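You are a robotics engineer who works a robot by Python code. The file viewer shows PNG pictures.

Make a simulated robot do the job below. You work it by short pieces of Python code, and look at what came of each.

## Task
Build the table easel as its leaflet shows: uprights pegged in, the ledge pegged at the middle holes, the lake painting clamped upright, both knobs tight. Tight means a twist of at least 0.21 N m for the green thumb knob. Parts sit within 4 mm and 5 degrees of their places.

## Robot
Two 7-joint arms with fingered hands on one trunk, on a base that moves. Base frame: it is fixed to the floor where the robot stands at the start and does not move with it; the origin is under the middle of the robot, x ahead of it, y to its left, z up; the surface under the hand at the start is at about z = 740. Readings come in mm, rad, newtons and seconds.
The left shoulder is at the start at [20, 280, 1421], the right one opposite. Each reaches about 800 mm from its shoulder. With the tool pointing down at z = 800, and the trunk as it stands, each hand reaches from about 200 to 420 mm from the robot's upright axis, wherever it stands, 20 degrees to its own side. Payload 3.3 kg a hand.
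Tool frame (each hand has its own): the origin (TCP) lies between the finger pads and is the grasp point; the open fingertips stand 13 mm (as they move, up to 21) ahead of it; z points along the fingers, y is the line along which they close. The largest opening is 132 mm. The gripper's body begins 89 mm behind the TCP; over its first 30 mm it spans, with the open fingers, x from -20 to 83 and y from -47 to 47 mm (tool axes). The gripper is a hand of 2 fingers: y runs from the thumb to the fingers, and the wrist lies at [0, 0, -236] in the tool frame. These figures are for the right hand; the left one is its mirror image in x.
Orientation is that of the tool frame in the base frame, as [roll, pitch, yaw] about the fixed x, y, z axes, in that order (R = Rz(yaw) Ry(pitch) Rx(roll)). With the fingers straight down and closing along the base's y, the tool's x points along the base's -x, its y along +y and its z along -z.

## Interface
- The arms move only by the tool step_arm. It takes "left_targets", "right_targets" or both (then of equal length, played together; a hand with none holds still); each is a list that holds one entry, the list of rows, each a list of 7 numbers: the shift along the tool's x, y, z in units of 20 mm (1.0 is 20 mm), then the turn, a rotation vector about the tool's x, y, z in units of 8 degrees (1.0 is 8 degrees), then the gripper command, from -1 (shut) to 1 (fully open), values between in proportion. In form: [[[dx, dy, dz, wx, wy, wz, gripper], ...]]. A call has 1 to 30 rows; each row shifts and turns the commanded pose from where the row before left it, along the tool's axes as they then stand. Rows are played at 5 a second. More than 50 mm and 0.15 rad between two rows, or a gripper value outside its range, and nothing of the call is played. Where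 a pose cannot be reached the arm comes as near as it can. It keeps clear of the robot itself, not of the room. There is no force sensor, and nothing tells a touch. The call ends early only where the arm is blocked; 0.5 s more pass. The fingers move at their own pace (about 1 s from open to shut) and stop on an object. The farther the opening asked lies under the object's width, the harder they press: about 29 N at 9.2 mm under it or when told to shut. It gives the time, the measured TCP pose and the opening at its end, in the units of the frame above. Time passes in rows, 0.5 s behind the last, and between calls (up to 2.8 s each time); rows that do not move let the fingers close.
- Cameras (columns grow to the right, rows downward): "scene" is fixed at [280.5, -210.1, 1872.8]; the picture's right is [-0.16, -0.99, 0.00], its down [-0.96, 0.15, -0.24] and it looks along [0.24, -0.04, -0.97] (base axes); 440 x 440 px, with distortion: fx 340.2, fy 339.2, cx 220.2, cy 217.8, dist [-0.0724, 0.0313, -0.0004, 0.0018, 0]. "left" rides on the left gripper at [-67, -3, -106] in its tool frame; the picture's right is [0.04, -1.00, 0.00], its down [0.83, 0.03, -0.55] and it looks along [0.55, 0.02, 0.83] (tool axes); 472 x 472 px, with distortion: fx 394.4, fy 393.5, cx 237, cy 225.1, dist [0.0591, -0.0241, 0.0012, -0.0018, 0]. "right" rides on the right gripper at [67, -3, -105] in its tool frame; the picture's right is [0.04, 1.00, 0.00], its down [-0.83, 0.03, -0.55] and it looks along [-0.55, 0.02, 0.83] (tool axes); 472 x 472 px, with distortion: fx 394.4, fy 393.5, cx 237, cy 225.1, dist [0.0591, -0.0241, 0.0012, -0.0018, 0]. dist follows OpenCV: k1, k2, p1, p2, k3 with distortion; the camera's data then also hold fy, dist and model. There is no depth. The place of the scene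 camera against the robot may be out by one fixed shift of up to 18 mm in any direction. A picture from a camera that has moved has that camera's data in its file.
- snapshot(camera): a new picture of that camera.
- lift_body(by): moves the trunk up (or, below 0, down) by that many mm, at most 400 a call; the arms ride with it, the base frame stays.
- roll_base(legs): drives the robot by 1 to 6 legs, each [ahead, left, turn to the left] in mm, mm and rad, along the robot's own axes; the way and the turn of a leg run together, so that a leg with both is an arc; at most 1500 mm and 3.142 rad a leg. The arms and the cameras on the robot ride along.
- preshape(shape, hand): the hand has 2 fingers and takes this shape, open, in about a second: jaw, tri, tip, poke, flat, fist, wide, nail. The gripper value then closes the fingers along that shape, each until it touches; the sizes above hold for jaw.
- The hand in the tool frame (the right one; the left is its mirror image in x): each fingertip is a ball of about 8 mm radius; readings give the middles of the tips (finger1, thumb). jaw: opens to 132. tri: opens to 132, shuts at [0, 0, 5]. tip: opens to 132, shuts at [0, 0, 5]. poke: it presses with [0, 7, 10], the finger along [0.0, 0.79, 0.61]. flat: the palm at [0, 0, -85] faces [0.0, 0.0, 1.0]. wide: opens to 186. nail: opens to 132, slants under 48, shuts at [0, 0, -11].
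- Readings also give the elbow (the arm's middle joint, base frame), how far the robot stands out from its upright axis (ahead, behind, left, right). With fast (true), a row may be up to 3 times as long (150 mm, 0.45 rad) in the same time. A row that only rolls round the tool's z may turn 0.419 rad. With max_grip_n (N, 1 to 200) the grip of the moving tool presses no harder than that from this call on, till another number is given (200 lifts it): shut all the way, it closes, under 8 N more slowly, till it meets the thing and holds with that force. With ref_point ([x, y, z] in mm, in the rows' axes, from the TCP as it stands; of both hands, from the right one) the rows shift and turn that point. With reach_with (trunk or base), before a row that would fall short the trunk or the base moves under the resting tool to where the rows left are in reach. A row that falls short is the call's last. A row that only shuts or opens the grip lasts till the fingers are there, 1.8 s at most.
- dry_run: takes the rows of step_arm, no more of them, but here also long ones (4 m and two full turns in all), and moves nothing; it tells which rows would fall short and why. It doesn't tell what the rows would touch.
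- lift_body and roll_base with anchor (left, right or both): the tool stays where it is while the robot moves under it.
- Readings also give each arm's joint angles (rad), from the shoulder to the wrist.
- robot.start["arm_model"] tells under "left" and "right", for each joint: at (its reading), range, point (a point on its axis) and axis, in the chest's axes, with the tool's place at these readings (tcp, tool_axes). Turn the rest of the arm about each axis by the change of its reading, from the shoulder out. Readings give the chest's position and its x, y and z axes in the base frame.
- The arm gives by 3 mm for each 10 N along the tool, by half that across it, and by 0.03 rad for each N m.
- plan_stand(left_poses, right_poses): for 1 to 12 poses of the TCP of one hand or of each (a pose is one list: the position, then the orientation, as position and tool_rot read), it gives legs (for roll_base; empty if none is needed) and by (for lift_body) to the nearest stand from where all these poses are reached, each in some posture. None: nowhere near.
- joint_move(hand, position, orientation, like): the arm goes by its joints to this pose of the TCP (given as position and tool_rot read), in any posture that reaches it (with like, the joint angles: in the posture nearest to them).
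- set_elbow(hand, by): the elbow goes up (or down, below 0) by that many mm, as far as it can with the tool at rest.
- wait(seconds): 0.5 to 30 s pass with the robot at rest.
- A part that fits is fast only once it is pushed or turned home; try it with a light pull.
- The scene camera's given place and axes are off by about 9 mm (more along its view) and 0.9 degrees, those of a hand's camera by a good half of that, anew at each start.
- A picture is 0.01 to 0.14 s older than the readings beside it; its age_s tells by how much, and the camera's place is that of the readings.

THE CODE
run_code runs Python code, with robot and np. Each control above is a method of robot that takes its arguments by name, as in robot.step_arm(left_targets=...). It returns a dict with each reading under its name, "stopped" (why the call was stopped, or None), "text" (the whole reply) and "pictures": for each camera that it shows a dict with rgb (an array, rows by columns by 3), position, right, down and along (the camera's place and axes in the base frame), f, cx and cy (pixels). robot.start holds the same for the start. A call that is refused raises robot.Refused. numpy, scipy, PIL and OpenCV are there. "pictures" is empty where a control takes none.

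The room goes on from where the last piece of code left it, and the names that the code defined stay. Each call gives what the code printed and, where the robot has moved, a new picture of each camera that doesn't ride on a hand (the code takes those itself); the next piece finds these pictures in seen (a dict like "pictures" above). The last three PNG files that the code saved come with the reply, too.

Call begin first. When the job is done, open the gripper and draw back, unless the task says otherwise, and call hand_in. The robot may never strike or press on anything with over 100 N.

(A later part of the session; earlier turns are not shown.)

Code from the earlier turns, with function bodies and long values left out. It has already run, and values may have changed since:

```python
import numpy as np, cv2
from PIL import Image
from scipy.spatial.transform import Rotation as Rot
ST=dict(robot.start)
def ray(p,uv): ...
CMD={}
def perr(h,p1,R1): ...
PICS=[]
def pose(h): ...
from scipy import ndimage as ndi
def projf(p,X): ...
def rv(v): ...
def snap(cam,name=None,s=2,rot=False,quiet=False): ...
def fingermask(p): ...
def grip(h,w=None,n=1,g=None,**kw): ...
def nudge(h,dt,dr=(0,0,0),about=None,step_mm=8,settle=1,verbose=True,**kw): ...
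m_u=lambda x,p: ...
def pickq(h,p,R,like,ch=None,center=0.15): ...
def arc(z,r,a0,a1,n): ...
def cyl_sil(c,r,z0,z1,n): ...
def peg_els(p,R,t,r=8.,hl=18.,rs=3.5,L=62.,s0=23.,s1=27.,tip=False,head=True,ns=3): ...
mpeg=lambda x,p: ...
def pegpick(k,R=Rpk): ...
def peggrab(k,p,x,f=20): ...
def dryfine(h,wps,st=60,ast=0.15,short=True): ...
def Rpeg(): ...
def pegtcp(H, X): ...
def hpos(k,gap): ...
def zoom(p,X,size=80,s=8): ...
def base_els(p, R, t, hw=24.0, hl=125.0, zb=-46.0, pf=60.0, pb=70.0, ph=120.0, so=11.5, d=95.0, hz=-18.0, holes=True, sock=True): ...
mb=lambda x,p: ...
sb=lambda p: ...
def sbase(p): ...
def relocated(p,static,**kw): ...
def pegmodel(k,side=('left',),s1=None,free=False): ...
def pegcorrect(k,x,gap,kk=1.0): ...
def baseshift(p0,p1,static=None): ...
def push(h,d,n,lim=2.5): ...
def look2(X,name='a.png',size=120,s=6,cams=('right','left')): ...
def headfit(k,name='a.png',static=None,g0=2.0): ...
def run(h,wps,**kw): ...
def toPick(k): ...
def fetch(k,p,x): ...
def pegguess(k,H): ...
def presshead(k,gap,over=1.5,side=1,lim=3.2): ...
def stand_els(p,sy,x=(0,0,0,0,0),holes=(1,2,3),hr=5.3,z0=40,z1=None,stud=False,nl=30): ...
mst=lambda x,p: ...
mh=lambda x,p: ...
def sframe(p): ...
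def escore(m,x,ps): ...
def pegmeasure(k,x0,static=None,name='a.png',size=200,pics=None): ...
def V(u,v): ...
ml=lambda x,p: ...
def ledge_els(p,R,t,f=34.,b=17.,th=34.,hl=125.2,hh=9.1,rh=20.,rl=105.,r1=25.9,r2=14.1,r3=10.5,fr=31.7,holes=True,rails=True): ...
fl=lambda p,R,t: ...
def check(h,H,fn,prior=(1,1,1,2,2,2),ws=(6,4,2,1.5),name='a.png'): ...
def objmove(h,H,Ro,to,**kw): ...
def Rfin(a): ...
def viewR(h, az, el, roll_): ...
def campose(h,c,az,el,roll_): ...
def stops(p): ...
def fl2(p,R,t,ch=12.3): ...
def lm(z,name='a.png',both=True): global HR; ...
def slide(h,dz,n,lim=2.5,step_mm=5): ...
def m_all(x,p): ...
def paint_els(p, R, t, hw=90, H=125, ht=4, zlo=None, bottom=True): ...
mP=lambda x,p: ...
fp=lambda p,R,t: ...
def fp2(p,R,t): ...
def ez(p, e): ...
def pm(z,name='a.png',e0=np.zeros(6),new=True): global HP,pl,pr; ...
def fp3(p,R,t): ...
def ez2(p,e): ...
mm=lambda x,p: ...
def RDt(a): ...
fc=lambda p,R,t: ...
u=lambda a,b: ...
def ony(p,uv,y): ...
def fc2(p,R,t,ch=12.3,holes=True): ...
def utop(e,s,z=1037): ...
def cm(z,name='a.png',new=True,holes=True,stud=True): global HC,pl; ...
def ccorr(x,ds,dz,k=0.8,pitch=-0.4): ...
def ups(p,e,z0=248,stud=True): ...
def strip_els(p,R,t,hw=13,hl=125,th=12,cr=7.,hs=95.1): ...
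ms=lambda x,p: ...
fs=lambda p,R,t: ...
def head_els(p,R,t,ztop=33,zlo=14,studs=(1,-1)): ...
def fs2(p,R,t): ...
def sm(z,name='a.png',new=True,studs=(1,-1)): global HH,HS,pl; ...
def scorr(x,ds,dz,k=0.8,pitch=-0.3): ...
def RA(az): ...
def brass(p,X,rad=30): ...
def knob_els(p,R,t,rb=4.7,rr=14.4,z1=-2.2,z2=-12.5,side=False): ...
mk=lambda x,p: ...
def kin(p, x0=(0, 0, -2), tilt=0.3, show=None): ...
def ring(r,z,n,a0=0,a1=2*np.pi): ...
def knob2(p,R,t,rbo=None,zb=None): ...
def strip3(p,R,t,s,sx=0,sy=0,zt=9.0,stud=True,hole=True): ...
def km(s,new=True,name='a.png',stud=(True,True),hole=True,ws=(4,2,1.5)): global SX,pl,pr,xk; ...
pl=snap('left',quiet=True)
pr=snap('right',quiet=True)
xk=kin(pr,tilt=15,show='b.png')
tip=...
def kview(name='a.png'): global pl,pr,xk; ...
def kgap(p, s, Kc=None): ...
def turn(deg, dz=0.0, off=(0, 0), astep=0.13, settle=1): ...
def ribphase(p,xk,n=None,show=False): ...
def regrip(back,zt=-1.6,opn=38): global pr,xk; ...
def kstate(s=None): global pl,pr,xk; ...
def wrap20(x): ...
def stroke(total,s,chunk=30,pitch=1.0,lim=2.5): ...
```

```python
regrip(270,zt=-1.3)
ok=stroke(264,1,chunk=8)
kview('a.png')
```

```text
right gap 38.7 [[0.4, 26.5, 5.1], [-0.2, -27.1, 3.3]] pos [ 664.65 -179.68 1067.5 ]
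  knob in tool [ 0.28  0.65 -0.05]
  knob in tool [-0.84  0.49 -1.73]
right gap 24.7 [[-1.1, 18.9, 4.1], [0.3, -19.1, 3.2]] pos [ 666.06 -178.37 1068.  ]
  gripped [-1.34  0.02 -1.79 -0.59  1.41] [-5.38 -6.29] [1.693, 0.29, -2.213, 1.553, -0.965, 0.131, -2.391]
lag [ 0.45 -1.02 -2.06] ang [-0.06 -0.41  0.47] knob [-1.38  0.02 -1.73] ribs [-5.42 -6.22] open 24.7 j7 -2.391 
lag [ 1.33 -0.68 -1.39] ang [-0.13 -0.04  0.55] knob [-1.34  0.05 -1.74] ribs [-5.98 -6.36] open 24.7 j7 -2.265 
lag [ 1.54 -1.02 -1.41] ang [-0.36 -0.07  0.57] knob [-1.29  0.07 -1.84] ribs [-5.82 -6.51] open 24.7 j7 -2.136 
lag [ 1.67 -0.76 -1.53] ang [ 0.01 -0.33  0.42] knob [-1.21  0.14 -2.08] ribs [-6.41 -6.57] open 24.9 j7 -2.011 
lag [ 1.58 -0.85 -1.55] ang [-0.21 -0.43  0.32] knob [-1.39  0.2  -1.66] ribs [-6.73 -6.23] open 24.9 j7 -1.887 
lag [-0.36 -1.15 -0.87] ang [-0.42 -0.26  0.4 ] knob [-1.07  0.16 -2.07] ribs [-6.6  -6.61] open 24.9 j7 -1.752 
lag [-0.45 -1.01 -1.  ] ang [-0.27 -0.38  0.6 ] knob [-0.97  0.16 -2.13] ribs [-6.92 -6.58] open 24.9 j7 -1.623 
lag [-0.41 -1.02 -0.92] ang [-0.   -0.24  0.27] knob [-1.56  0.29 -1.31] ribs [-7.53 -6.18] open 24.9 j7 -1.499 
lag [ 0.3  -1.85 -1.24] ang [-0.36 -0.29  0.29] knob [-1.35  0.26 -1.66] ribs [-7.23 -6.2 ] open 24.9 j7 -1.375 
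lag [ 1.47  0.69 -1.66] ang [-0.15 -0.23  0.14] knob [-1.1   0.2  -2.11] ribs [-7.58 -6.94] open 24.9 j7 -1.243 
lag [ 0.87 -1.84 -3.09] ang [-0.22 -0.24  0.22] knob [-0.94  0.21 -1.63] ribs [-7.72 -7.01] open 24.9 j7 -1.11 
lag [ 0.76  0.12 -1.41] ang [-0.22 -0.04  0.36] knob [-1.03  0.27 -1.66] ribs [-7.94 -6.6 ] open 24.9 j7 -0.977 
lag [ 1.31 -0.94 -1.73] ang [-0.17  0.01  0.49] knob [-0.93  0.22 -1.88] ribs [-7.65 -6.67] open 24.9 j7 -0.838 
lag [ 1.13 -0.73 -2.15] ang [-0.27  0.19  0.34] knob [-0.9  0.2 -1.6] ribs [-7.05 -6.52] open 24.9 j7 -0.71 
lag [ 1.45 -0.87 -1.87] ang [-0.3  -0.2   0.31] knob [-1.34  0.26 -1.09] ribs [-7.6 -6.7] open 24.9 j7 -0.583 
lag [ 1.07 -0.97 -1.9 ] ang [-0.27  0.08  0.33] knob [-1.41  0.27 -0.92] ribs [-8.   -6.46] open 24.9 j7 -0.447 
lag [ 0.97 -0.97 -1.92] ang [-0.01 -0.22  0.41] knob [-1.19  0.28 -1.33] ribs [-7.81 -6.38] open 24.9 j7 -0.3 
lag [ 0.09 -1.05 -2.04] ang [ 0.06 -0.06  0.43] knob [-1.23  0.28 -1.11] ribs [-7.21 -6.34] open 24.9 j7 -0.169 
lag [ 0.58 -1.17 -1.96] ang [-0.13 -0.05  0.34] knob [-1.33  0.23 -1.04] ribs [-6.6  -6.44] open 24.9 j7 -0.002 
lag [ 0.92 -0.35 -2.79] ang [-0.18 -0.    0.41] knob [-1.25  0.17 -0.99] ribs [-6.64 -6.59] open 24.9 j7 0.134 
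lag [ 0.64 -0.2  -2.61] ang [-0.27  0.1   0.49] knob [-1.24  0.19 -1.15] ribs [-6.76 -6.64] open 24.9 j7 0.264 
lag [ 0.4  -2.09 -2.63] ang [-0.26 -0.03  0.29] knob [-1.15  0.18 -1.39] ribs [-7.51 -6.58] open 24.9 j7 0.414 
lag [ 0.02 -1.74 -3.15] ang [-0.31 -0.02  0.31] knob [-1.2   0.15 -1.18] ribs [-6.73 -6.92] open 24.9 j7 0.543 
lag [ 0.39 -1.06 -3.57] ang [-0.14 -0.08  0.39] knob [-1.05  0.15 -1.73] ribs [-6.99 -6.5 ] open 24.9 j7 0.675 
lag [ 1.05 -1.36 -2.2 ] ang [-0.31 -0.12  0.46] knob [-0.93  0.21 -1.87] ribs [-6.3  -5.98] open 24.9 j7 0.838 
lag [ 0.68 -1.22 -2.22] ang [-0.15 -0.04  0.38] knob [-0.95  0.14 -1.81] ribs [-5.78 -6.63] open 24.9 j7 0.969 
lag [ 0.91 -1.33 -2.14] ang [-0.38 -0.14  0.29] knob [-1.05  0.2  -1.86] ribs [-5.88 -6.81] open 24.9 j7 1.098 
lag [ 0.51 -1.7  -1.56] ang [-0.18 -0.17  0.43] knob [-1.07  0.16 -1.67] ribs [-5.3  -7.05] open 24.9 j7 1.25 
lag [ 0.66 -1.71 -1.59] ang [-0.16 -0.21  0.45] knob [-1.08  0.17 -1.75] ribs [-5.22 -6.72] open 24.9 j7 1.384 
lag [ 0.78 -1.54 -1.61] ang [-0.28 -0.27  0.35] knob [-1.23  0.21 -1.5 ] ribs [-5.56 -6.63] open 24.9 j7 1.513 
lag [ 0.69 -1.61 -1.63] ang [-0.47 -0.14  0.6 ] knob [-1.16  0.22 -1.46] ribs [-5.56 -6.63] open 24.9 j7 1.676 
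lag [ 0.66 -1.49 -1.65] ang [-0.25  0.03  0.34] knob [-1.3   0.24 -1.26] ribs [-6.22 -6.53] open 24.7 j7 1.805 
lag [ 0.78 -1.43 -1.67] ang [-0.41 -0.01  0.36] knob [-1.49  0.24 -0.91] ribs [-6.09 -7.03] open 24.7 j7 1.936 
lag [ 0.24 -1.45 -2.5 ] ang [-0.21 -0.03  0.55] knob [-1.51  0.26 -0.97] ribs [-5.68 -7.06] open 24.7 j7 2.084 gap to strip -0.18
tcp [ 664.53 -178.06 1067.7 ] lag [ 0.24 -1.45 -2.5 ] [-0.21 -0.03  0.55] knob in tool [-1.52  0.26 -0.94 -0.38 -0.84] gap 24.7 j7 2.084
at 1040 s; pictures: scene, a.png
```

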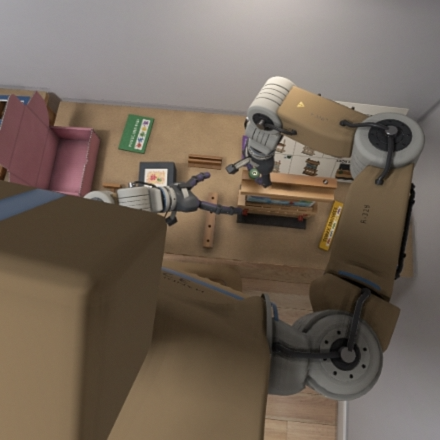

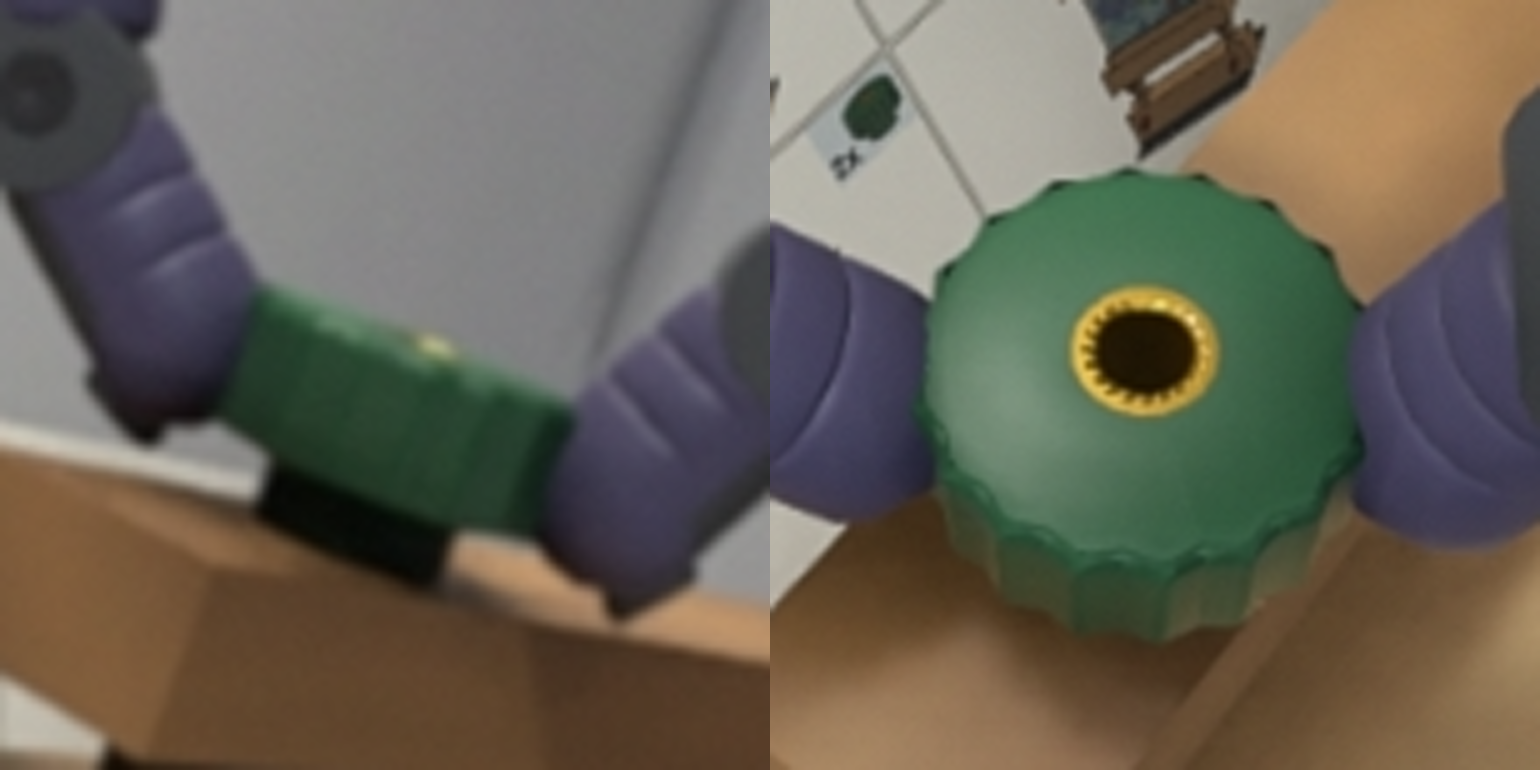

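```python
L=[p for p in PICS[296:] if p['cam']=='left']
print([p['id'] for p in L])
def track(pa,pb,c,hw):
    A=cv2.resize(pa['rgb'].astype(np.float32),None,fx=4,fy=4,interpolation=cv2.INTER_CUBIC); B=cv2.resize(pb['rgb'].astype(np.float32),None,fx=4,fy=4,interpolation=cv2.INTER_CUBIC)
    c=(np.array(c)*4).astype(int); hx,hy=hw[0]*4,hw[1]*4; T_=A[c[1]-hy:c[1]+hy,c[0]-hx:c[0]+hx]; S_=B[c[1]-hy-40:c[1]+hy+40,c[0]-hx-40:c[0]+hx+40]
    r=cv2.matchTemplate(S_,T_,cv2.TM_CCOEFF_NORMED); j,i=np.unravel_index(r.argmax(),r.shape)
    f=lambda a,b,c_:0.5*(a-c_)/(a-2*b+c_)
    return (np.array([i+f(*r[j,i-1:i+2]),j+f(*r[j-1:j+2,i])])-40)/4,r.max()
ref=L[-1]; kt=np.array([666,-178.5,1069.]); ck=projf(ref,kt+[0,0,-3])[0]; cs=projf(ref,np.array([660,-148,1045.]))[0]
up=projf(ref,kt+[0,0,1])[0]-projf(ref,kt)[0]
for p in L:
    try:
        a,qa=track(ref,p,ck,(14,10)); b,qb=track(ref,p,cs,(24,18)); print(p['id'],'height rel. to last %.2f'%((a-b)@up/(up@up)),round(qa,2),round(qb,2))
    except Exception as e: print(p['id'],e)
Image.fromarray(np.hstack([cv2.resize(p['rgb'][int(ck[1])-40:int(ck[1])+25,int(ck[0])-32:int(ck[0])+32],None,fx=6,fy=6,interpolation=cv2.INTER_CUBIC)[::-1,::-1] for p in (L[-8],L[-6],L[-4],L[-3],L[-1])])).save('a.png')
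```

```text
[296, 298, 300, 302, 304, 306, 311, 323, 324, 346, 347, 376, 377, 416, 417]
296 height rel. to last 3.19 0.98 0.94
298 height rel. to last 3.12 0.98 0.94
300 height rel. to last 3.11 0.98 0.93
302 height rel. to last 2.52 0.75 0.9
304 height rel. to last 3.07 0.95 0.91
306 height rel. to last 2.89 0.98 0.97
311 height rel. to last 2.49 0.41 0.92
323 height rel. to last 2.16 1.0 0.99
324 height rel. to last 2.16 1.0 0.99
346 height rel. to last 1.54 0.99 0.99
347 height rel. to last 1.53 0.99 0.99
376 height rel. to last 0.79 0.99 0.98
377 height rel. to last 0.80 0.99 0.98
416 height rel. to last 0.01 1.0 1.0
417 height rel. to last 0.00 1.0 1.0
at 1040 s; pictures: a.png
```

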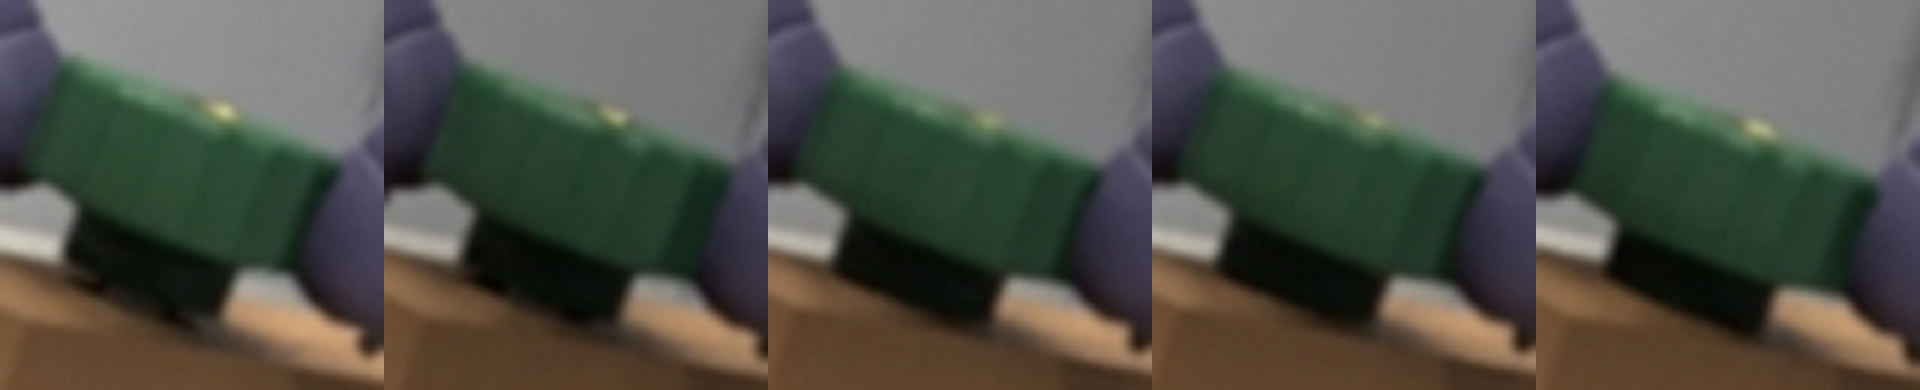

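```python
REF1=(ref,ck,cs,up)
def kheight(p,REF):
    ref,ck,cs,up=REF; a,qa=track(ref,p,ck,(14,10)); b,qb=track(ref,p,cs,(24,18)); return (a-b)@up/(up@up),round(float(qa),2),round(float(qb),2)
regrip(264,zt=-1.3)
ok=stroke(264,1,chunk=8)
kview('a.png'); print(kheight(pl,REF1))
```

```text
right gap 38.4 [[0.0, 26.9, 5.1], [0.5, -27.7, 3.7]] pos [ 664.43 -178.08 1069.5 ]
  knob in tool [-0.95  2.88  0.29]
  knob in tool [ 1.33  0.39 -0.97]
  knob in tool [-0.87  1.05 -0.8 ]
right gap 24.9 [[0.2, 18.6, 5.6], [-0.2, -19.3, 5.0]] pos [ 664.23 -177.31 1066.4 ]
  gripped [-0.04  0.18 -2.19 -0.59  1.47] [-0.77 -1.43] [1.705, 0.272, -2.267, 1.562, -0.911, 0.134, -2.365]
lag [ 2.43 -2.36 -2.89] ang [-0.2  -0.16  0.35] knob [-0.11  0.17 -2.04] ribs [-0.71 -1.63] open 24.9 j7 -2.365 
lag [ 2.36 -0.84 -3.11] ang [-0.18 -0.24  0.32] knob [ 0.07  0.15 -2.01] ribs [-0.95 -1.48] open 24.7 j7 -2.244 
lag [ 0.83 -0.82 -4.03] ang [-0.15 -0.43  0.28] knob [-0.28  0.15 -1.5 ] ribs [-1.04 -1.67] open 25.2 j7 -2.122 
lag [ 1.32 -1.04 -3.96] ang [-0.39 -0.37  0.07] knob [-0.16  0.19 -1.7 ] ribs [-1.55 -1.59] open 25.2 j7 -1.998 
lag [ 1.22 -0.99 -4.08] ang [-0.15 -0.21  0.21] knob [-0.29  0.27 -1.38] ribs [-2.2  -1.75] open 25.2 j7 -1.864 
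lag [ 1.06 -0.67 -4.3 ] ang [-0.26 -0.34  0.4 ] knob [-0.35  0.19 -1.32] ribs [-1.93 -2.25] open 25.2 j7 -1.74 
lag [ 1.9  -2.68 -3.02] ang [-0.05 -0.09  0.25] knob [-0.56  0.24 -0.94] ribs [-2.39 -2.14] open 25.2 j7 -1.607 
lag [ 1.92 -2.86 -3.14] ang [-0.17 -0.03  0.39] knob [-0.28  0.22 -1.42] ribs [-2.78 -1.83] open 25.2 j7 -1.477 
lag [ 1.62 -3.3  -3.17] ang [-0.25 -0.02  0.24] knob [ 1.7  -0.17 -1.09] ribs [-8.28 -7.6 ] open 24.0 j7 -1.358 
resistance after 64 slip -6.768443749057552 lag -0.11504721824500785
tcp [ 665.19 -176.64 1066.5 ] lag [ 1.62 -3.3  -3.17] [-0.25 -0.02  0.24] knob in tool [ 1.61 -0.18 -0.94 -1.96  1.3 ] gap 24.0 j7 -1.358
(np.float64(-0.29771564945864315), 0.99, 0.96)
at 1057 s; pictures: scene, a.png
```

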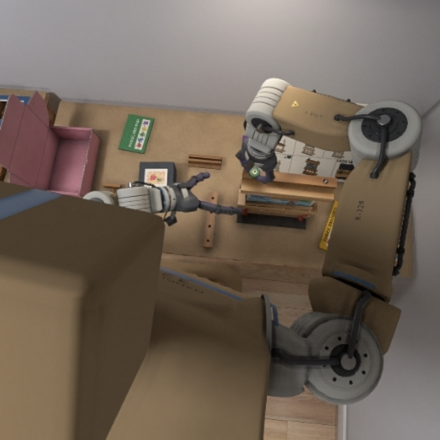

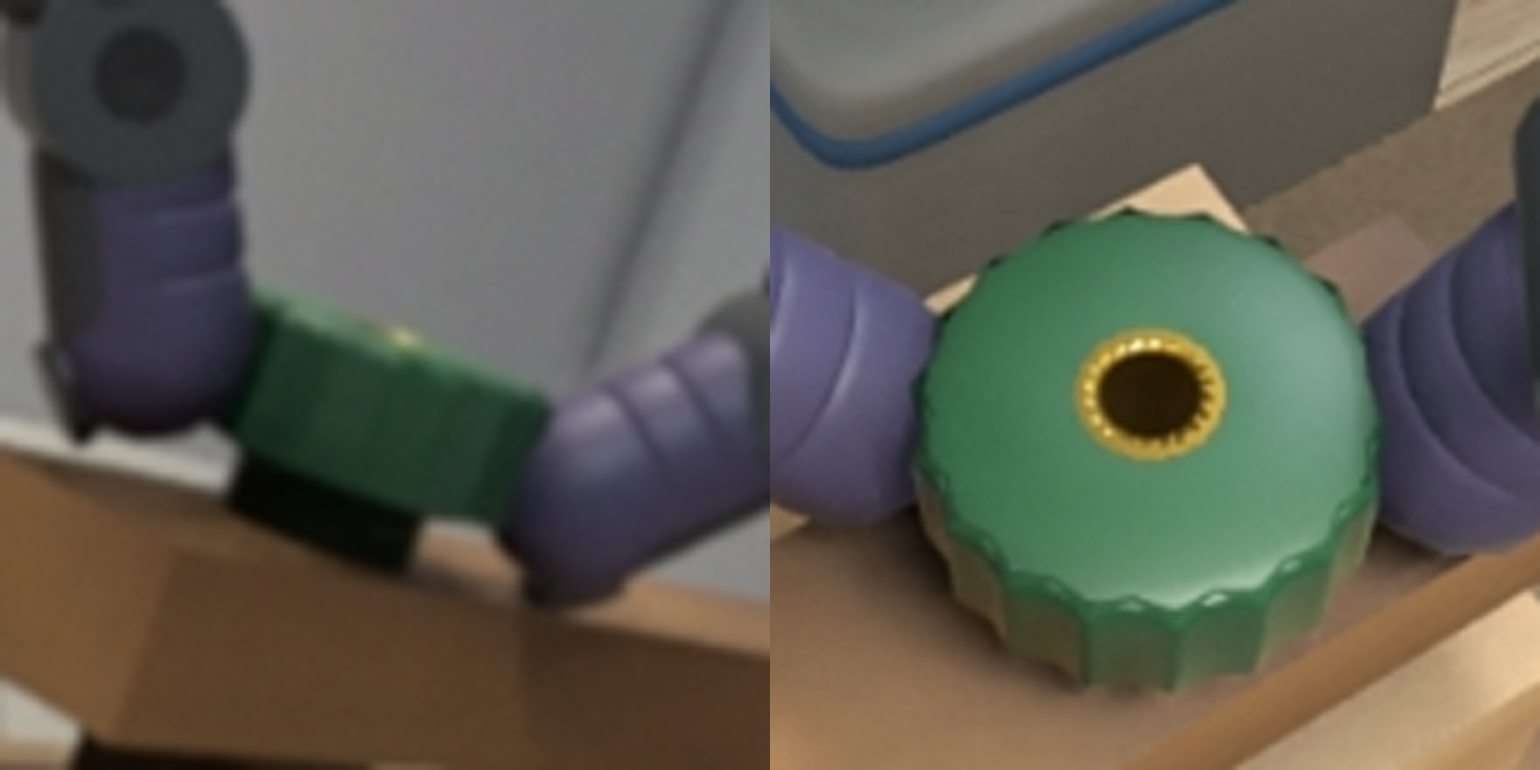

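```python
for i in range(4):
    turn(4,off=(0,0.2)); kstate(); print('   tips',ST['right_fingertips'])
kview('a.png'); print(kheight(pl,REF1))
```

```text
lag [ 1.95 -3.33 -3.07] ang [-0.31 -0.17 -0.04] knob [ 2.34 -0.52 -1.24] ribs [8.64 8.7 ] open 23.6 j7 -1.297 
   tips [[0.0, 18.2, 5.3], [-0.2, -19.6, 4.0]]
lag [ 1.96 -3.34 -3.47] ang [ 0.14 -0.26  0.32] knob [ 4.2  -0.32 -2.52] ribs [4.79 5.67] open 24.2 j7 -1.223 
   tips [[0.0, 18.2, 5.3], [-0.4, -19.4, 3.8]]
lag [ 0.35 -3.47 -3.27] ang [ 0.04 -0.34 -0.13] knob [ 4.88 -0.36 -2.36] ribs [2.06 2.77] open 24.2 j7 -1.169 
   tips [[0.0, 18.2, 5.3], [-0.4, -19.4, 3.8]]
lag [ 0.84 -3.76 -3.27] ang [-0.06 -0.26  0.11] knob [ 5.09 -0.53 -1.93] ribs [-0.44  0.35] open 24.2 j7 -1.1 
   tips [[0.0, 18.2, 5.3], [-0.4, -19.4, 3.8]]
tcp [ 666.01 -176.22 1066.6 ] lag [ 0.84 -3.76 -3.27] [-0.06 -0.26  0.11] knob in tool [ 5.11 -0.53 -1.96  0.62  0.22] gap 24.2 j7 -1.1
(np.float64(-0.56692686123986), 0.99, 0.95)
at 1060 s; pictures: scene, a.png
```

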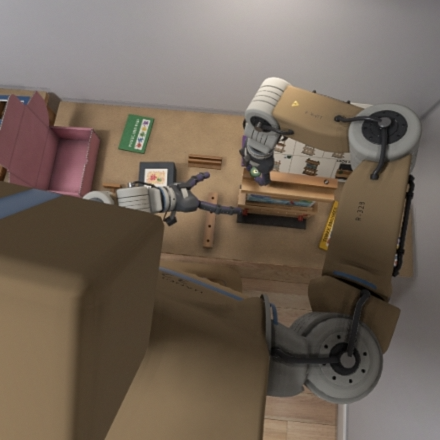

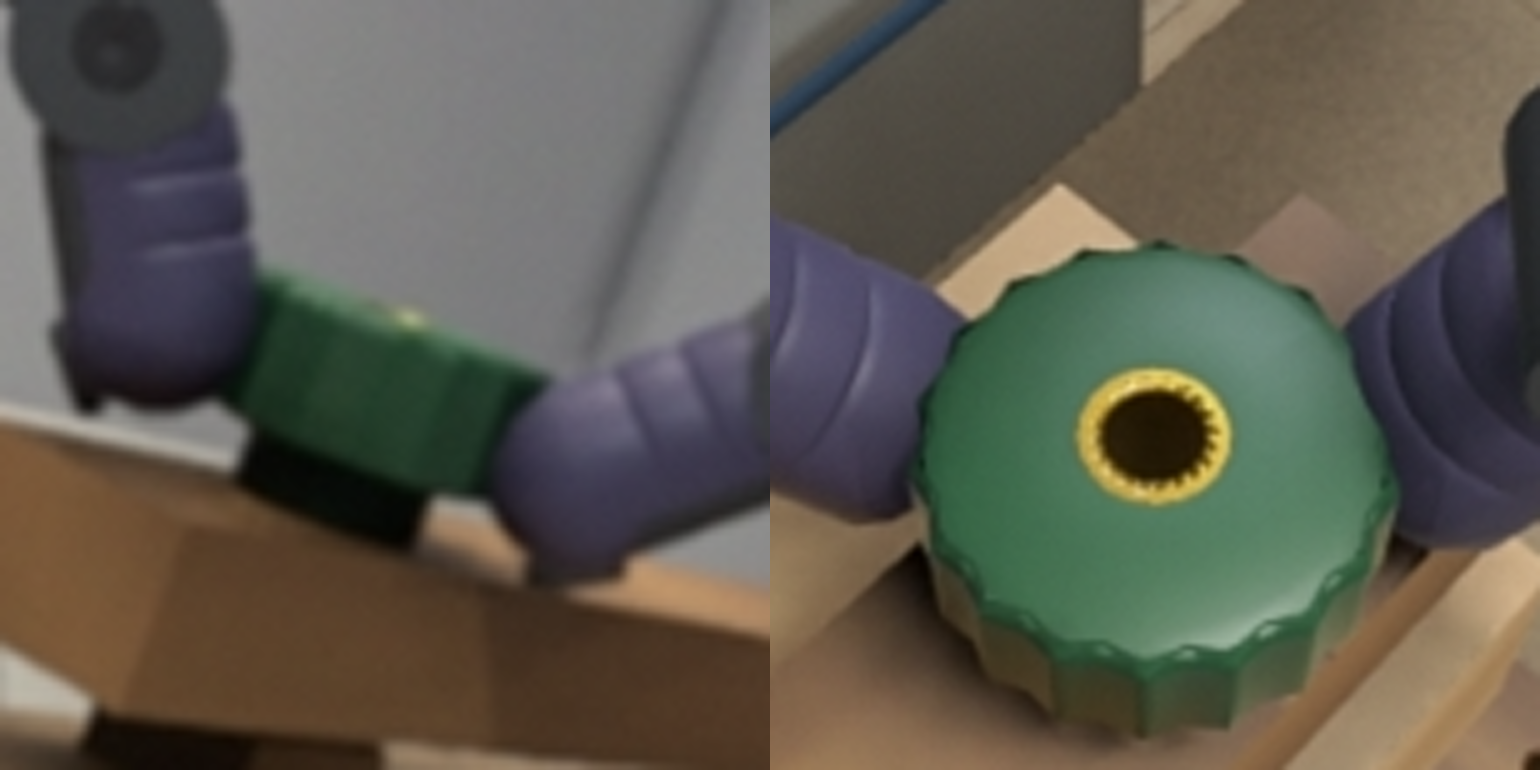

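```python
def plane_img(p,pose_from,z,c,half,res):
    n=int(2*half/res); g=(np.arange(n)-n/2)*res; X,Y=np.meshgrid(c[0]+g,c[1]+g); W=np.c_[X.ravel(),Y.ravel(),np.full(X.size,z)]
    uv=projf(pose_from,W).astype(np.float32)
    return cv2.remap(p['rgb'],uv[:,0].reshape(n,n),uv[:,1].reshape(n,n),cv2.INTER_CUBIC)
def camdelta(pa,pb,mask=None,show=None,minq=0.004):
    # small camera motion between two pictures of the same hand camera, from background points on the table and floor
    A=cv2.cvtColor(pa['rgb'],cv2.COLOR_RGB2GRAY); B=cv2.cvtColor(pb['rgb'],cv2.COLOR_RGB2GRAY)
    B=np.clip(B*(A.mean()/B.mean()),0,255).astype(np.uint8)
    m=~(ndi.binary_dilation(fingermask(pa)|fingermask(pb),iterations=14))
    pts=cv2.goodFeaturesToTrack(A,400,minq,7,mask=m.astype(np.uint8))
    q,st,er=cv2.calcOpticalFlowPyrLK(A,B,pts,None,winSize=(21,21),maxLevel=2); q2,st2,_=cv2.calcOpticalFlowPyrLK(B,A,q,None,winSize=(21,21),maxLevel=2)
    ok=(st[:,0]>0)&(np.linalg.norm(q2-pts,axis=2)[:,0]<0.3); pts=pts[ok,0]; q=q[ok,0]; W=[]; keep=[]
    for u_ in pts:
        o,d=ray(pa,u_); X=o+d*(745-o[2])/d[2]; good=d[2]<-0.2
        if not(473<X[0]<1026 and -790<X[1]<560): X=o+d*(0-o[2])/d[2]
        Xe=o+d*(1040-o[2])/d[2]
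        for z in (1069,1051,1027,1000,872,792):
            Xe=o+d*(z-o[2])/d[2]
            if 620<Xe[0]<700 and -405<Xe[1]<-138: good=False
        W.append(X); keep.append(good)
    W=np.array(W)[keep]; pts=pts[keep]; q=q[keep]; t=pa['tcp'][0]
    def f(x):
        R=rv(np.radians(x[3:])); return (projf(pa,(W-t-x[:3])@R+t)-projf(pa,W)-(q-pts)).ravel()
    from scipy.optimize import least_squares
    r=least_squares(lambda x:np.r_[f(x),x[:3]/3*0.15,x[3:5]/0.5*0.15],np.zeros(6),loss='cauchy',f_scale=0.15)
    res=np.linalg.norm(f(r.x).reshape(-1,2),axis=1)
    if show:
        im=cv2.resize(pa['rgb'],None,fx=2,fy=2)
        for a_,b_,e in zip(pts,q,res): cv2.line(im,tuple((a_*2).astype(int)),tuple((a_*2+(b_-a_)*16).astype(int)),(0,255,255) if e<0.4 else (255,0,0),1); cv2.circle(im,tuple((a_*2).astype(int)),2,(0,255,255),-1)
        Image.fromarray(im).save(show)
    return r.x,int((res<0.4).sum()),len(res)
pa=snap('right',quiet=True); ja=ST['right_joint angles']; Ra=pose('right')[1]
grip('right',38,n=2)
pb=snap('right',quiet=True); jb=ST['right_joint angles']; Rb=pose('right')[1]
print(ja,jb,np.degrees(Rot.from_matrix(Rb@Ra.T).as_rotvec()))
print(camdelta(pa,pb,show='b.png'))
kview('a.png'); print(ribphase(pr,kin(pr),18),kheight(pl,REF1))
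```

```text
right gap 39.7 [[-0.7, 27.5, 4.9], [-0.5, -28.3, 4.0]] pos [ 665.07 -178.53 1068.1 ]
[1.564, 0.347, -1.995, 1.508, -1.143, 0.019, -1.1] [1.564, 0.351, -1.993, 1.51, -1.147, 0.019, -1.093] [-0.04 -0.04 -0.46]
(array([-0.53, -2.85,  2.21, -0.06, -0.01, -0.66]), 102, 177)
tcp [ 665.07 -178.53 1068.1 ] lag [ 1.78 -1.45 -4.77] [-0.02 -0.22  0.57] knob in tool [ 0.16 -2.02 -1.09  0.67  0.47] gap 39.7 j7 -1.093
[-3.19 -2.66] (np.float64(-0.13107041447172785), 1.0, 0.99)
at 1061 s; pictures: scene, b.png, a.png
```

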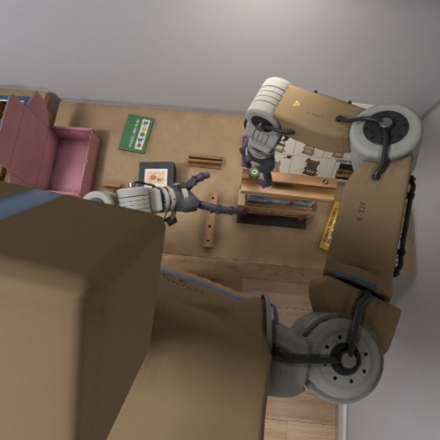

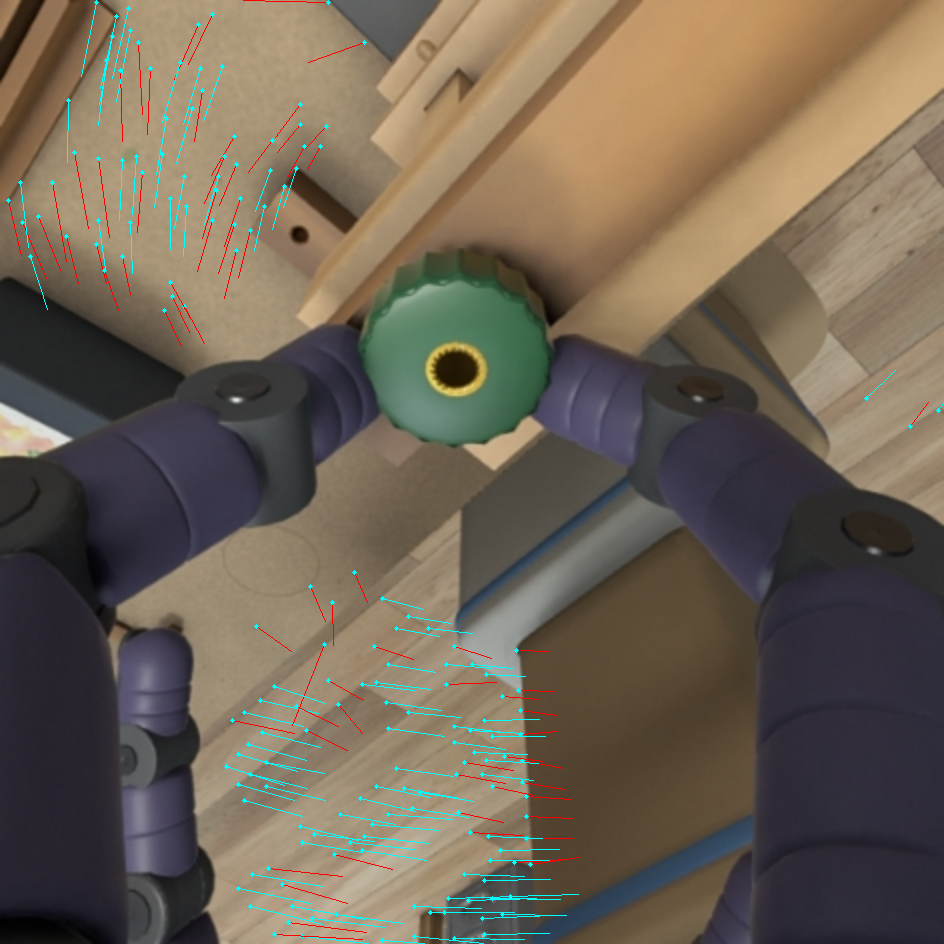

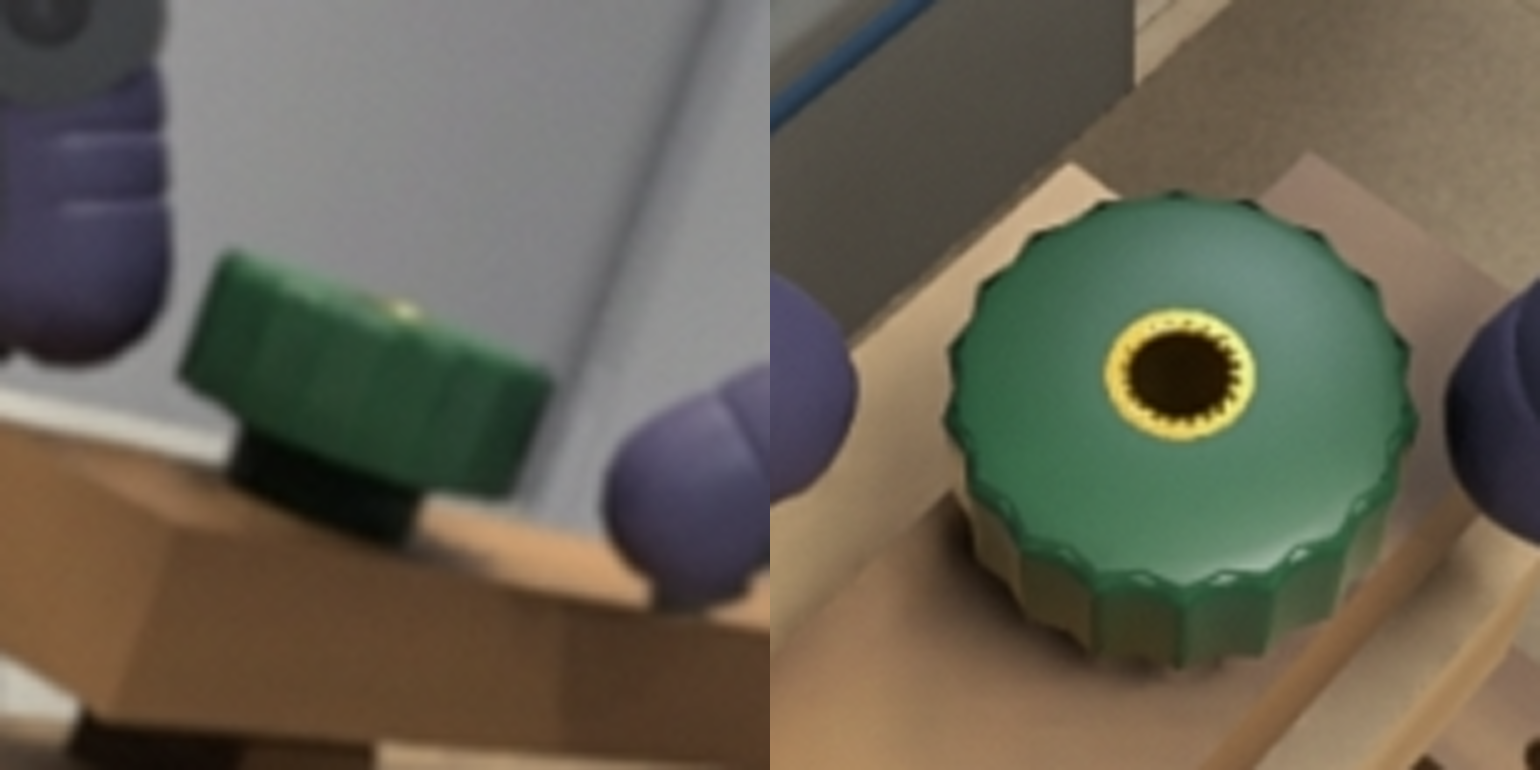

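```python
def centre(zt=-1.3,tol=0.5,target=(0,0.3)):
    global pr,xk
    for i in range(5):
        pr=snap('right',quiet=True); xk=kin(pr); R=CMD['right'][1]; d=xk[:3]-[target[0],target[1],zt]
        if np.hypot(d[0],d[1])<tol and abs(d[2])<0.9: break
        nudge('right',R@(d*[0.7,0.7,0.6]),step_mm=3,verbose=False)
    return xk
def kangle():
    ps=[snap('right',quiet=True) for _ in range(2)]; ph=np.mean([ribphase(p,kin(p),18) for p in ps],0); R=pose('right')[1]
    yaw=np.degrees(np.arctan2(R[1,0],R[0,0])); return wrap20(ph-yaw)   # grows as the knob turns clockwise
def tighten(deg,target=(0,0.3)):
    x0=centre(target=target); a0=kangle(); print('centred',x0[:3],'knob angle',a0)
    grip('right',g=-1,n=4,max_grip_n=200)
    p0=snap('right',quiet=True); x1=kin(p0); ph0=ribphase(p0,x1,18)
    turn(deg,off=x1[:2],astep=0.06)
    pa=snap('right',quiet=True); x2=kin(pa); ja=np.array(ST['right_joint angles']); Ra=pose('right')[1]; print('held',x1[:3],'->',x2[:3],'ribs moved',wrap20(ribphase(pa,x2,18)-ph0))
    grip('right',38,n=2)
    pb=snap('right',quiet=True); jb=np.array(ST['right_joint angles']); Rb=pose('right')[1]
    d,n1,n2=camdelta(pa,pb)
    F=-d[:2]/0.15; r=(pa['tcp'][1]@np.r_[x2[:2],0])[:2]; side=(r[0]*F[1]-r[1]*F[0])/1000
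    print('spring-back cam',d,n1,n2,'readings',np.degrees(Rot.from_matrix(Rb@Ra.T).as_rotvec())[2].round(2),'j7',np.degrees(jb-ja)[6].round(2))
    print('torque %.2f N m (side load share %.2f)'%(-np.radians(d[5])/0.03-side,side))
    turn(-deg,astep=0.1); centre(target=target); a1=kangle(); print('knob advanced',wrap20(a1-a0))
tighten(8)
```

```text
centred [-0.17  0.14 -1.06] knob angle [7.34 7.96]
right gap 26.1 [[-0.1, 18.6, 3.4], [0.5, -18.8, 3.3]] pos [ 668.36 -177.67 1066.6 ]
held [-0.77  0.67 -1.36] -> [-0.27  0.63 -2.04] ribs moved [-2.83 -3.06]
right gap 36.6 [[0.4, 26.9, 4.8], [0.3, -27.8, 4.6]] pos [ 665.3  -177.44 1067.  ]
spring-back cam [-0.18 -0.07  0.36  0.    0.03 -0.18] 127 183 readings -0.23 j7 0.11
torque 0.10 N m (side load share -0.00)
knob advanced [3.75 3.6 ]
at 1068 s; pictures: scene
```

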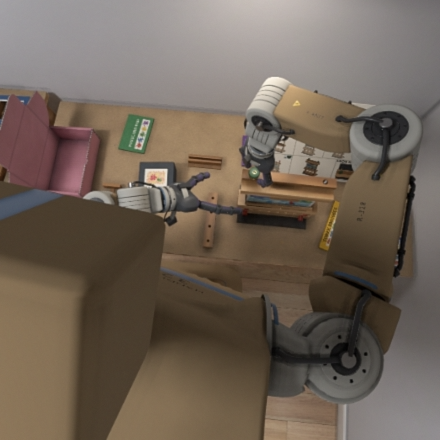

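```python
pl=snap('left','a.png',rot=True)
p0_=PICS[270]
for nm,X,hw in [('strip near end',[660,-148,1045.],(20,14)),('far stud',[668,-370,1056.],(12,10)),('bar far corner',[630,-398,1020.],(14,14)),('bar near corner',[630,-149,1013.],(16,22)),('leaflet',[870,-260,985.],(20,14))]:
    c=projf(p0_,np.array(X))[0]; out=[]
    for i in (306,417,pl['id']):
        try: out.append(track(p0_,PICS[i],c,hw)[0].round(1))
        except Exception as e: out.append(None)
    print(nm,c.round(0),out)
ps=snap('scene','b.png',s=2)
```

```text
pic 456 left [ 530.77    1.83 1081.31]
strip near end [279. 180.] [array([ 0.2, -1. ]), array([-0.9, -0.6]), array([ 3. , -0.3])]
far stud [125. 171.] [array([-0.1, -0.3]), array([-0.7, -0.3]), array([-0.1, -0.7])]
bar far corner [ 90. 118.] [array([-0.1, -0.7]), array([-0.3, -0.8]), array([-0.2, -1.3])]
bar near corner [258.  92.] [array([ 0.5, -1.6]), array([-3. , -2.4]), array([ 2.1, -1.1])]
leaflet [360. 189.] [array([-0.6, -0.3]), array([-0.2,  0.1]), array([-0.4, -0.3])]
pic 457 scene [ 324.86 -131.48 1872.8 ]
at 1068 s; pictures: a.png, b.png
```

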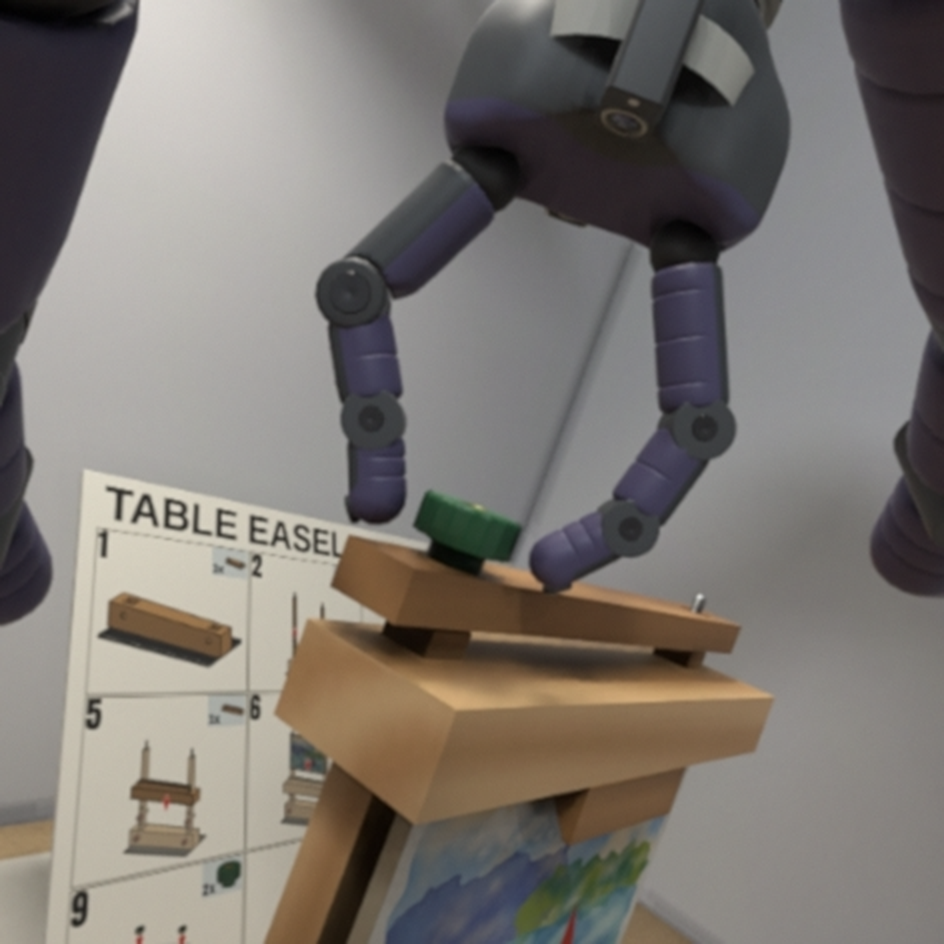

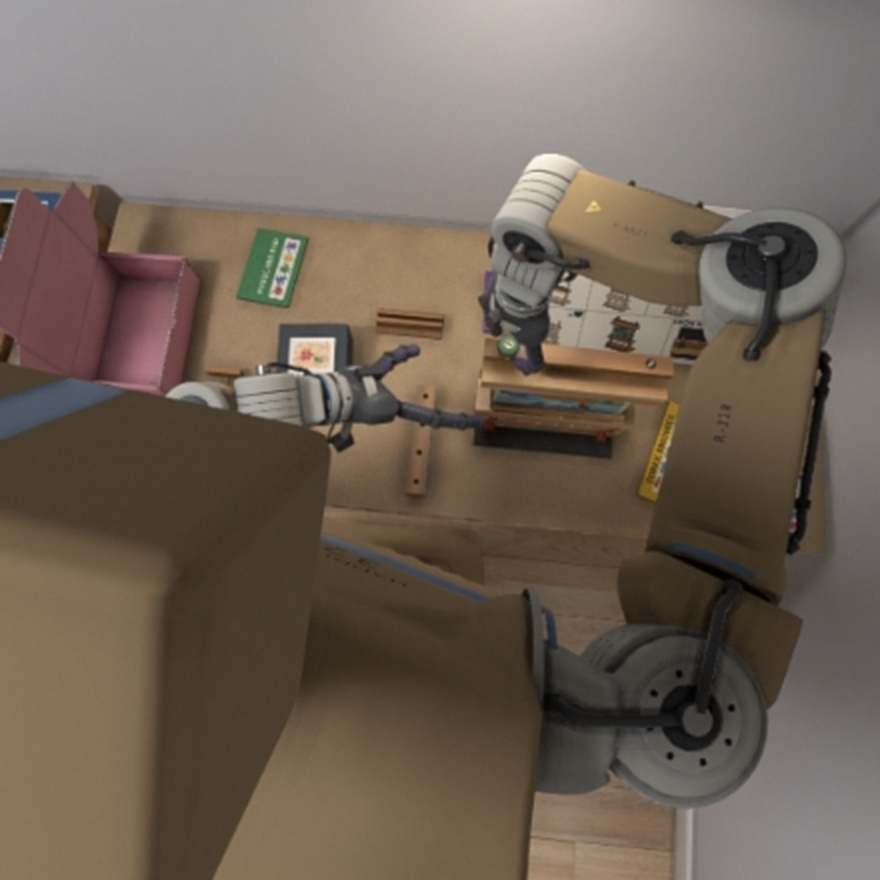

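```python
tighten(14)
```

```text
centred [-0.02  0.49 -1.35] knob angle [-8.65 -8.56]
right gap 25.4 [[0.5, 20.3, 3.2], [-0.5, -18.4, 4.0]] pos [ 668.11 -177.11 1067.2 ]
held [-0.47  1.44 -1.63] -> [-0.28  1.47 -1.78] ribs moved [-4.65 -3.8 ]
right gap 39.9 [[-0.4, 27.1, 6.1], [-0.1, -27.0, 4.3]] pos [ 667.51 -175.61 1067.3 ]
spring-back cam [ 0.04  0.25  0.49  0.03 -0.   -0.26] 142 199 readings -0.11 j7 0.23
torque 0.15 N m (side load share 0.00)
knob advanced [7.42 8.08]
at 1074 s; pictures: scene
```

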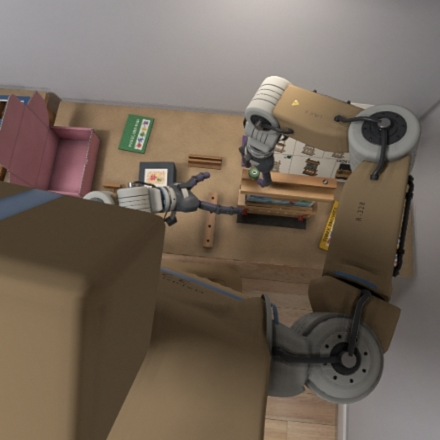

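```python
tighten(20)
```

```text
centred [-0.25 -0.12 -1.59] knob angle [-1.29 -0.4 ]
right gap 25.0 [[0.0, 18.9, 5.2], [-0.6, -20.1, 3.3]] pos [ 665.31 -176.71 1067.3 ]
held [ 1.01 -0.1  -1.65] -> [-0.14  0.21 -1.91] ribs moved [8.79 8.45]
right gap 39.2 [[0.6, 26.7, 5.7], [-0.2, -26.6, 3.7]] pos [ 665.9  -177.38 1067.3 ]
spring-back cam [-0.78  0.09  0.91  0.   -0.02 -0.24] 166 216 readings -0.34 j7 0.4
torque 0.14 N m (side load share -0.00)
knob advanced [7.08 6.45]
at 1080 s; pictures: scene
```

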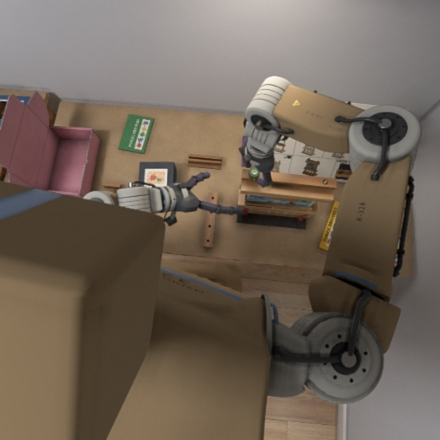

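```python
x0=centre(target=(0,0.5),tol=0.4); a0=kangle(); print('centred',x0[:3],'knob angle',a0)
pfree=snap('right',quiet=True)
grip('right',g=-1,n=6,max_grip_n=200)
p0=snap('right',quiet=True); x1=kin(p0); ph0=ribphase(p0,x1,18); print(x1,ph0,camdelta(pfree,p0))
prev=p0; tot=np.zeros(6); phs=ph0.copy(); sl=np.zeros(2)
for i in range(7):
    turn(3,off=x1[:2],astep=0.06)
    p=snap('right',quiet=True); xx=kin(p); ph=ribphase(p,xx,18); sl+=wrap20(ph-phs); phs=ph
    d=camdelta(prev,p); tot+=d[0]; prev=p
    print('cmd',3*(i+1),'hand turned %.2f'%-tot[5],'moved',tot[:3],d[1:],'ribs',sl,'knob',xx[:3],ST['right_fingertips'])
grip('right',38,n=2)
pb=snap('right',quiet=True); print('spring',camdelta(prev,pb))
turn(-21,astep=0.1); centre(target=(0,0.5)); print('knob advanced',wrap20(kangle()-a0))
```

```text
centred [-0.15  0.24 -1.78] knob angle [5.75 6.13]
right gap 25.4 [[0.1, 19.3, 4.2], [0.1, -18.9, 3.5]] pos [ 667.02 -177.29 1066.  ]
[-0.54  0.35 -2.08 -0.    0.04] [-3.64 -3.72] (array([-0.01, -0.16, -0.86,  0.01,  0.  ,  0.15]), 179, 223)
cmd 3 hand turned 3.06 moved [-0.7   0.34  1.25] (143, 196) ribs [-2.37 -1.61] knob [ 0.09  0.25 -2.43] [[0.4, 18.1, 5.1], [0.1, -18.9, 3.5]]
cmd 6 hand turned 5.81 moved [-0.62  0.9   2.1 ] (107, 139) ribs [-4.99 -4.31] knob [ 1.36  0.18 -2.72] [[-0.2, 20.0, 4.2], [0.1, -18.9, 3.5]]
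cmd 9 hand turned 9.17 moved [-1.06  1.04  3.07] (82, 113) ribs [-8.28 -7.62] knob [ 2.17  0.15 -2.17] [[-0.2, 20.0, 4.2], [0.1, -18.9, 3.5]]
cmd 12 hand turned 11.91 moved [-0.68  1.07  3.51] (119, 197) ribs [-10.68 -10.22] knob [ 2.85  0.13 -2.44] [[-0.2, 20.0, 4.2], [0.1, -18.9, 3.5]]
cmd 15 hand turned 15.01 moved [-0.22  1.26  3.87] (127, 191) ribs [-13.13 -11.82] knob [ 3.3   0.03 -1.97] [[0.3, 17.9, 4.3], [0.1, -18.9, 3.5]]
cmd 18 hand turned 17.94 moved [-0.73  0.19  3.56] (149, 212) ribs [-11.04  -9.61] knob [ 3.84  0.09 -2.05] [[0.3, 17.9, 4.3], [0.1, -18.9, 3.5]]
cmd 21 hand turned 21.12 moved [-0.28  0.38  3.1 ] (146, 198) ribs [-11.88 -10.85] knob [ 4.38  0.19 -2.89] [[0.3, 17.9, 4.3], [-0.6, -19.1, 2.8]]
right gap 37.7 [[0.4, 26.5, 5.1], [0.8, -26.6, 4.6]] pos [ 667.6  -175.59 1067.4 ]
spring (array([ 0.13, -0.77,  0.39, -0.  , -0.06, -0.04]), 168, 211)
knob advanced [-9.61 -9.21]
at 1091 s; pictures: scene
```

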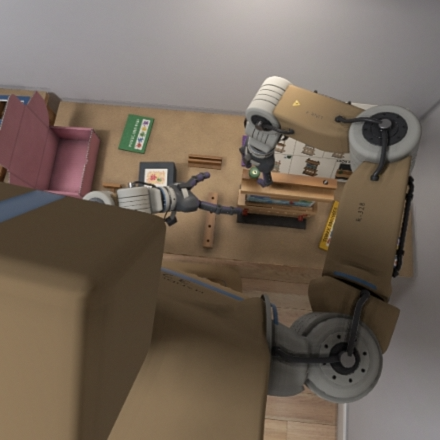

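```python
i0=p0['id']; seq=[pfree]+[PICS[i] for i in range(i0,i0+9)]
ims=[cv2.resize(p['rgb'][125:265,130:340],None,fx=3,fy=3,interpolation=cv2.INTER_CUBIC)[::-1,::-1] for p in seq]
Image.fromarray(np.vstack([np.hstack([ims[i] for i in r]) for r in ((0,1,3),(5,6,7))])).save('a.png')
pl=snap('left',quiet=True); print(kheight(pl,REF1))
Image.fromarray(zoom(pl,tip+[0,0,-6],120,8)[::-1,::-1]).save('b.png')
```

```text
(np.float64(-0.06682700156705484), 0.98, 0.98)
at 1091 s; pictures: a.png, b.png
```

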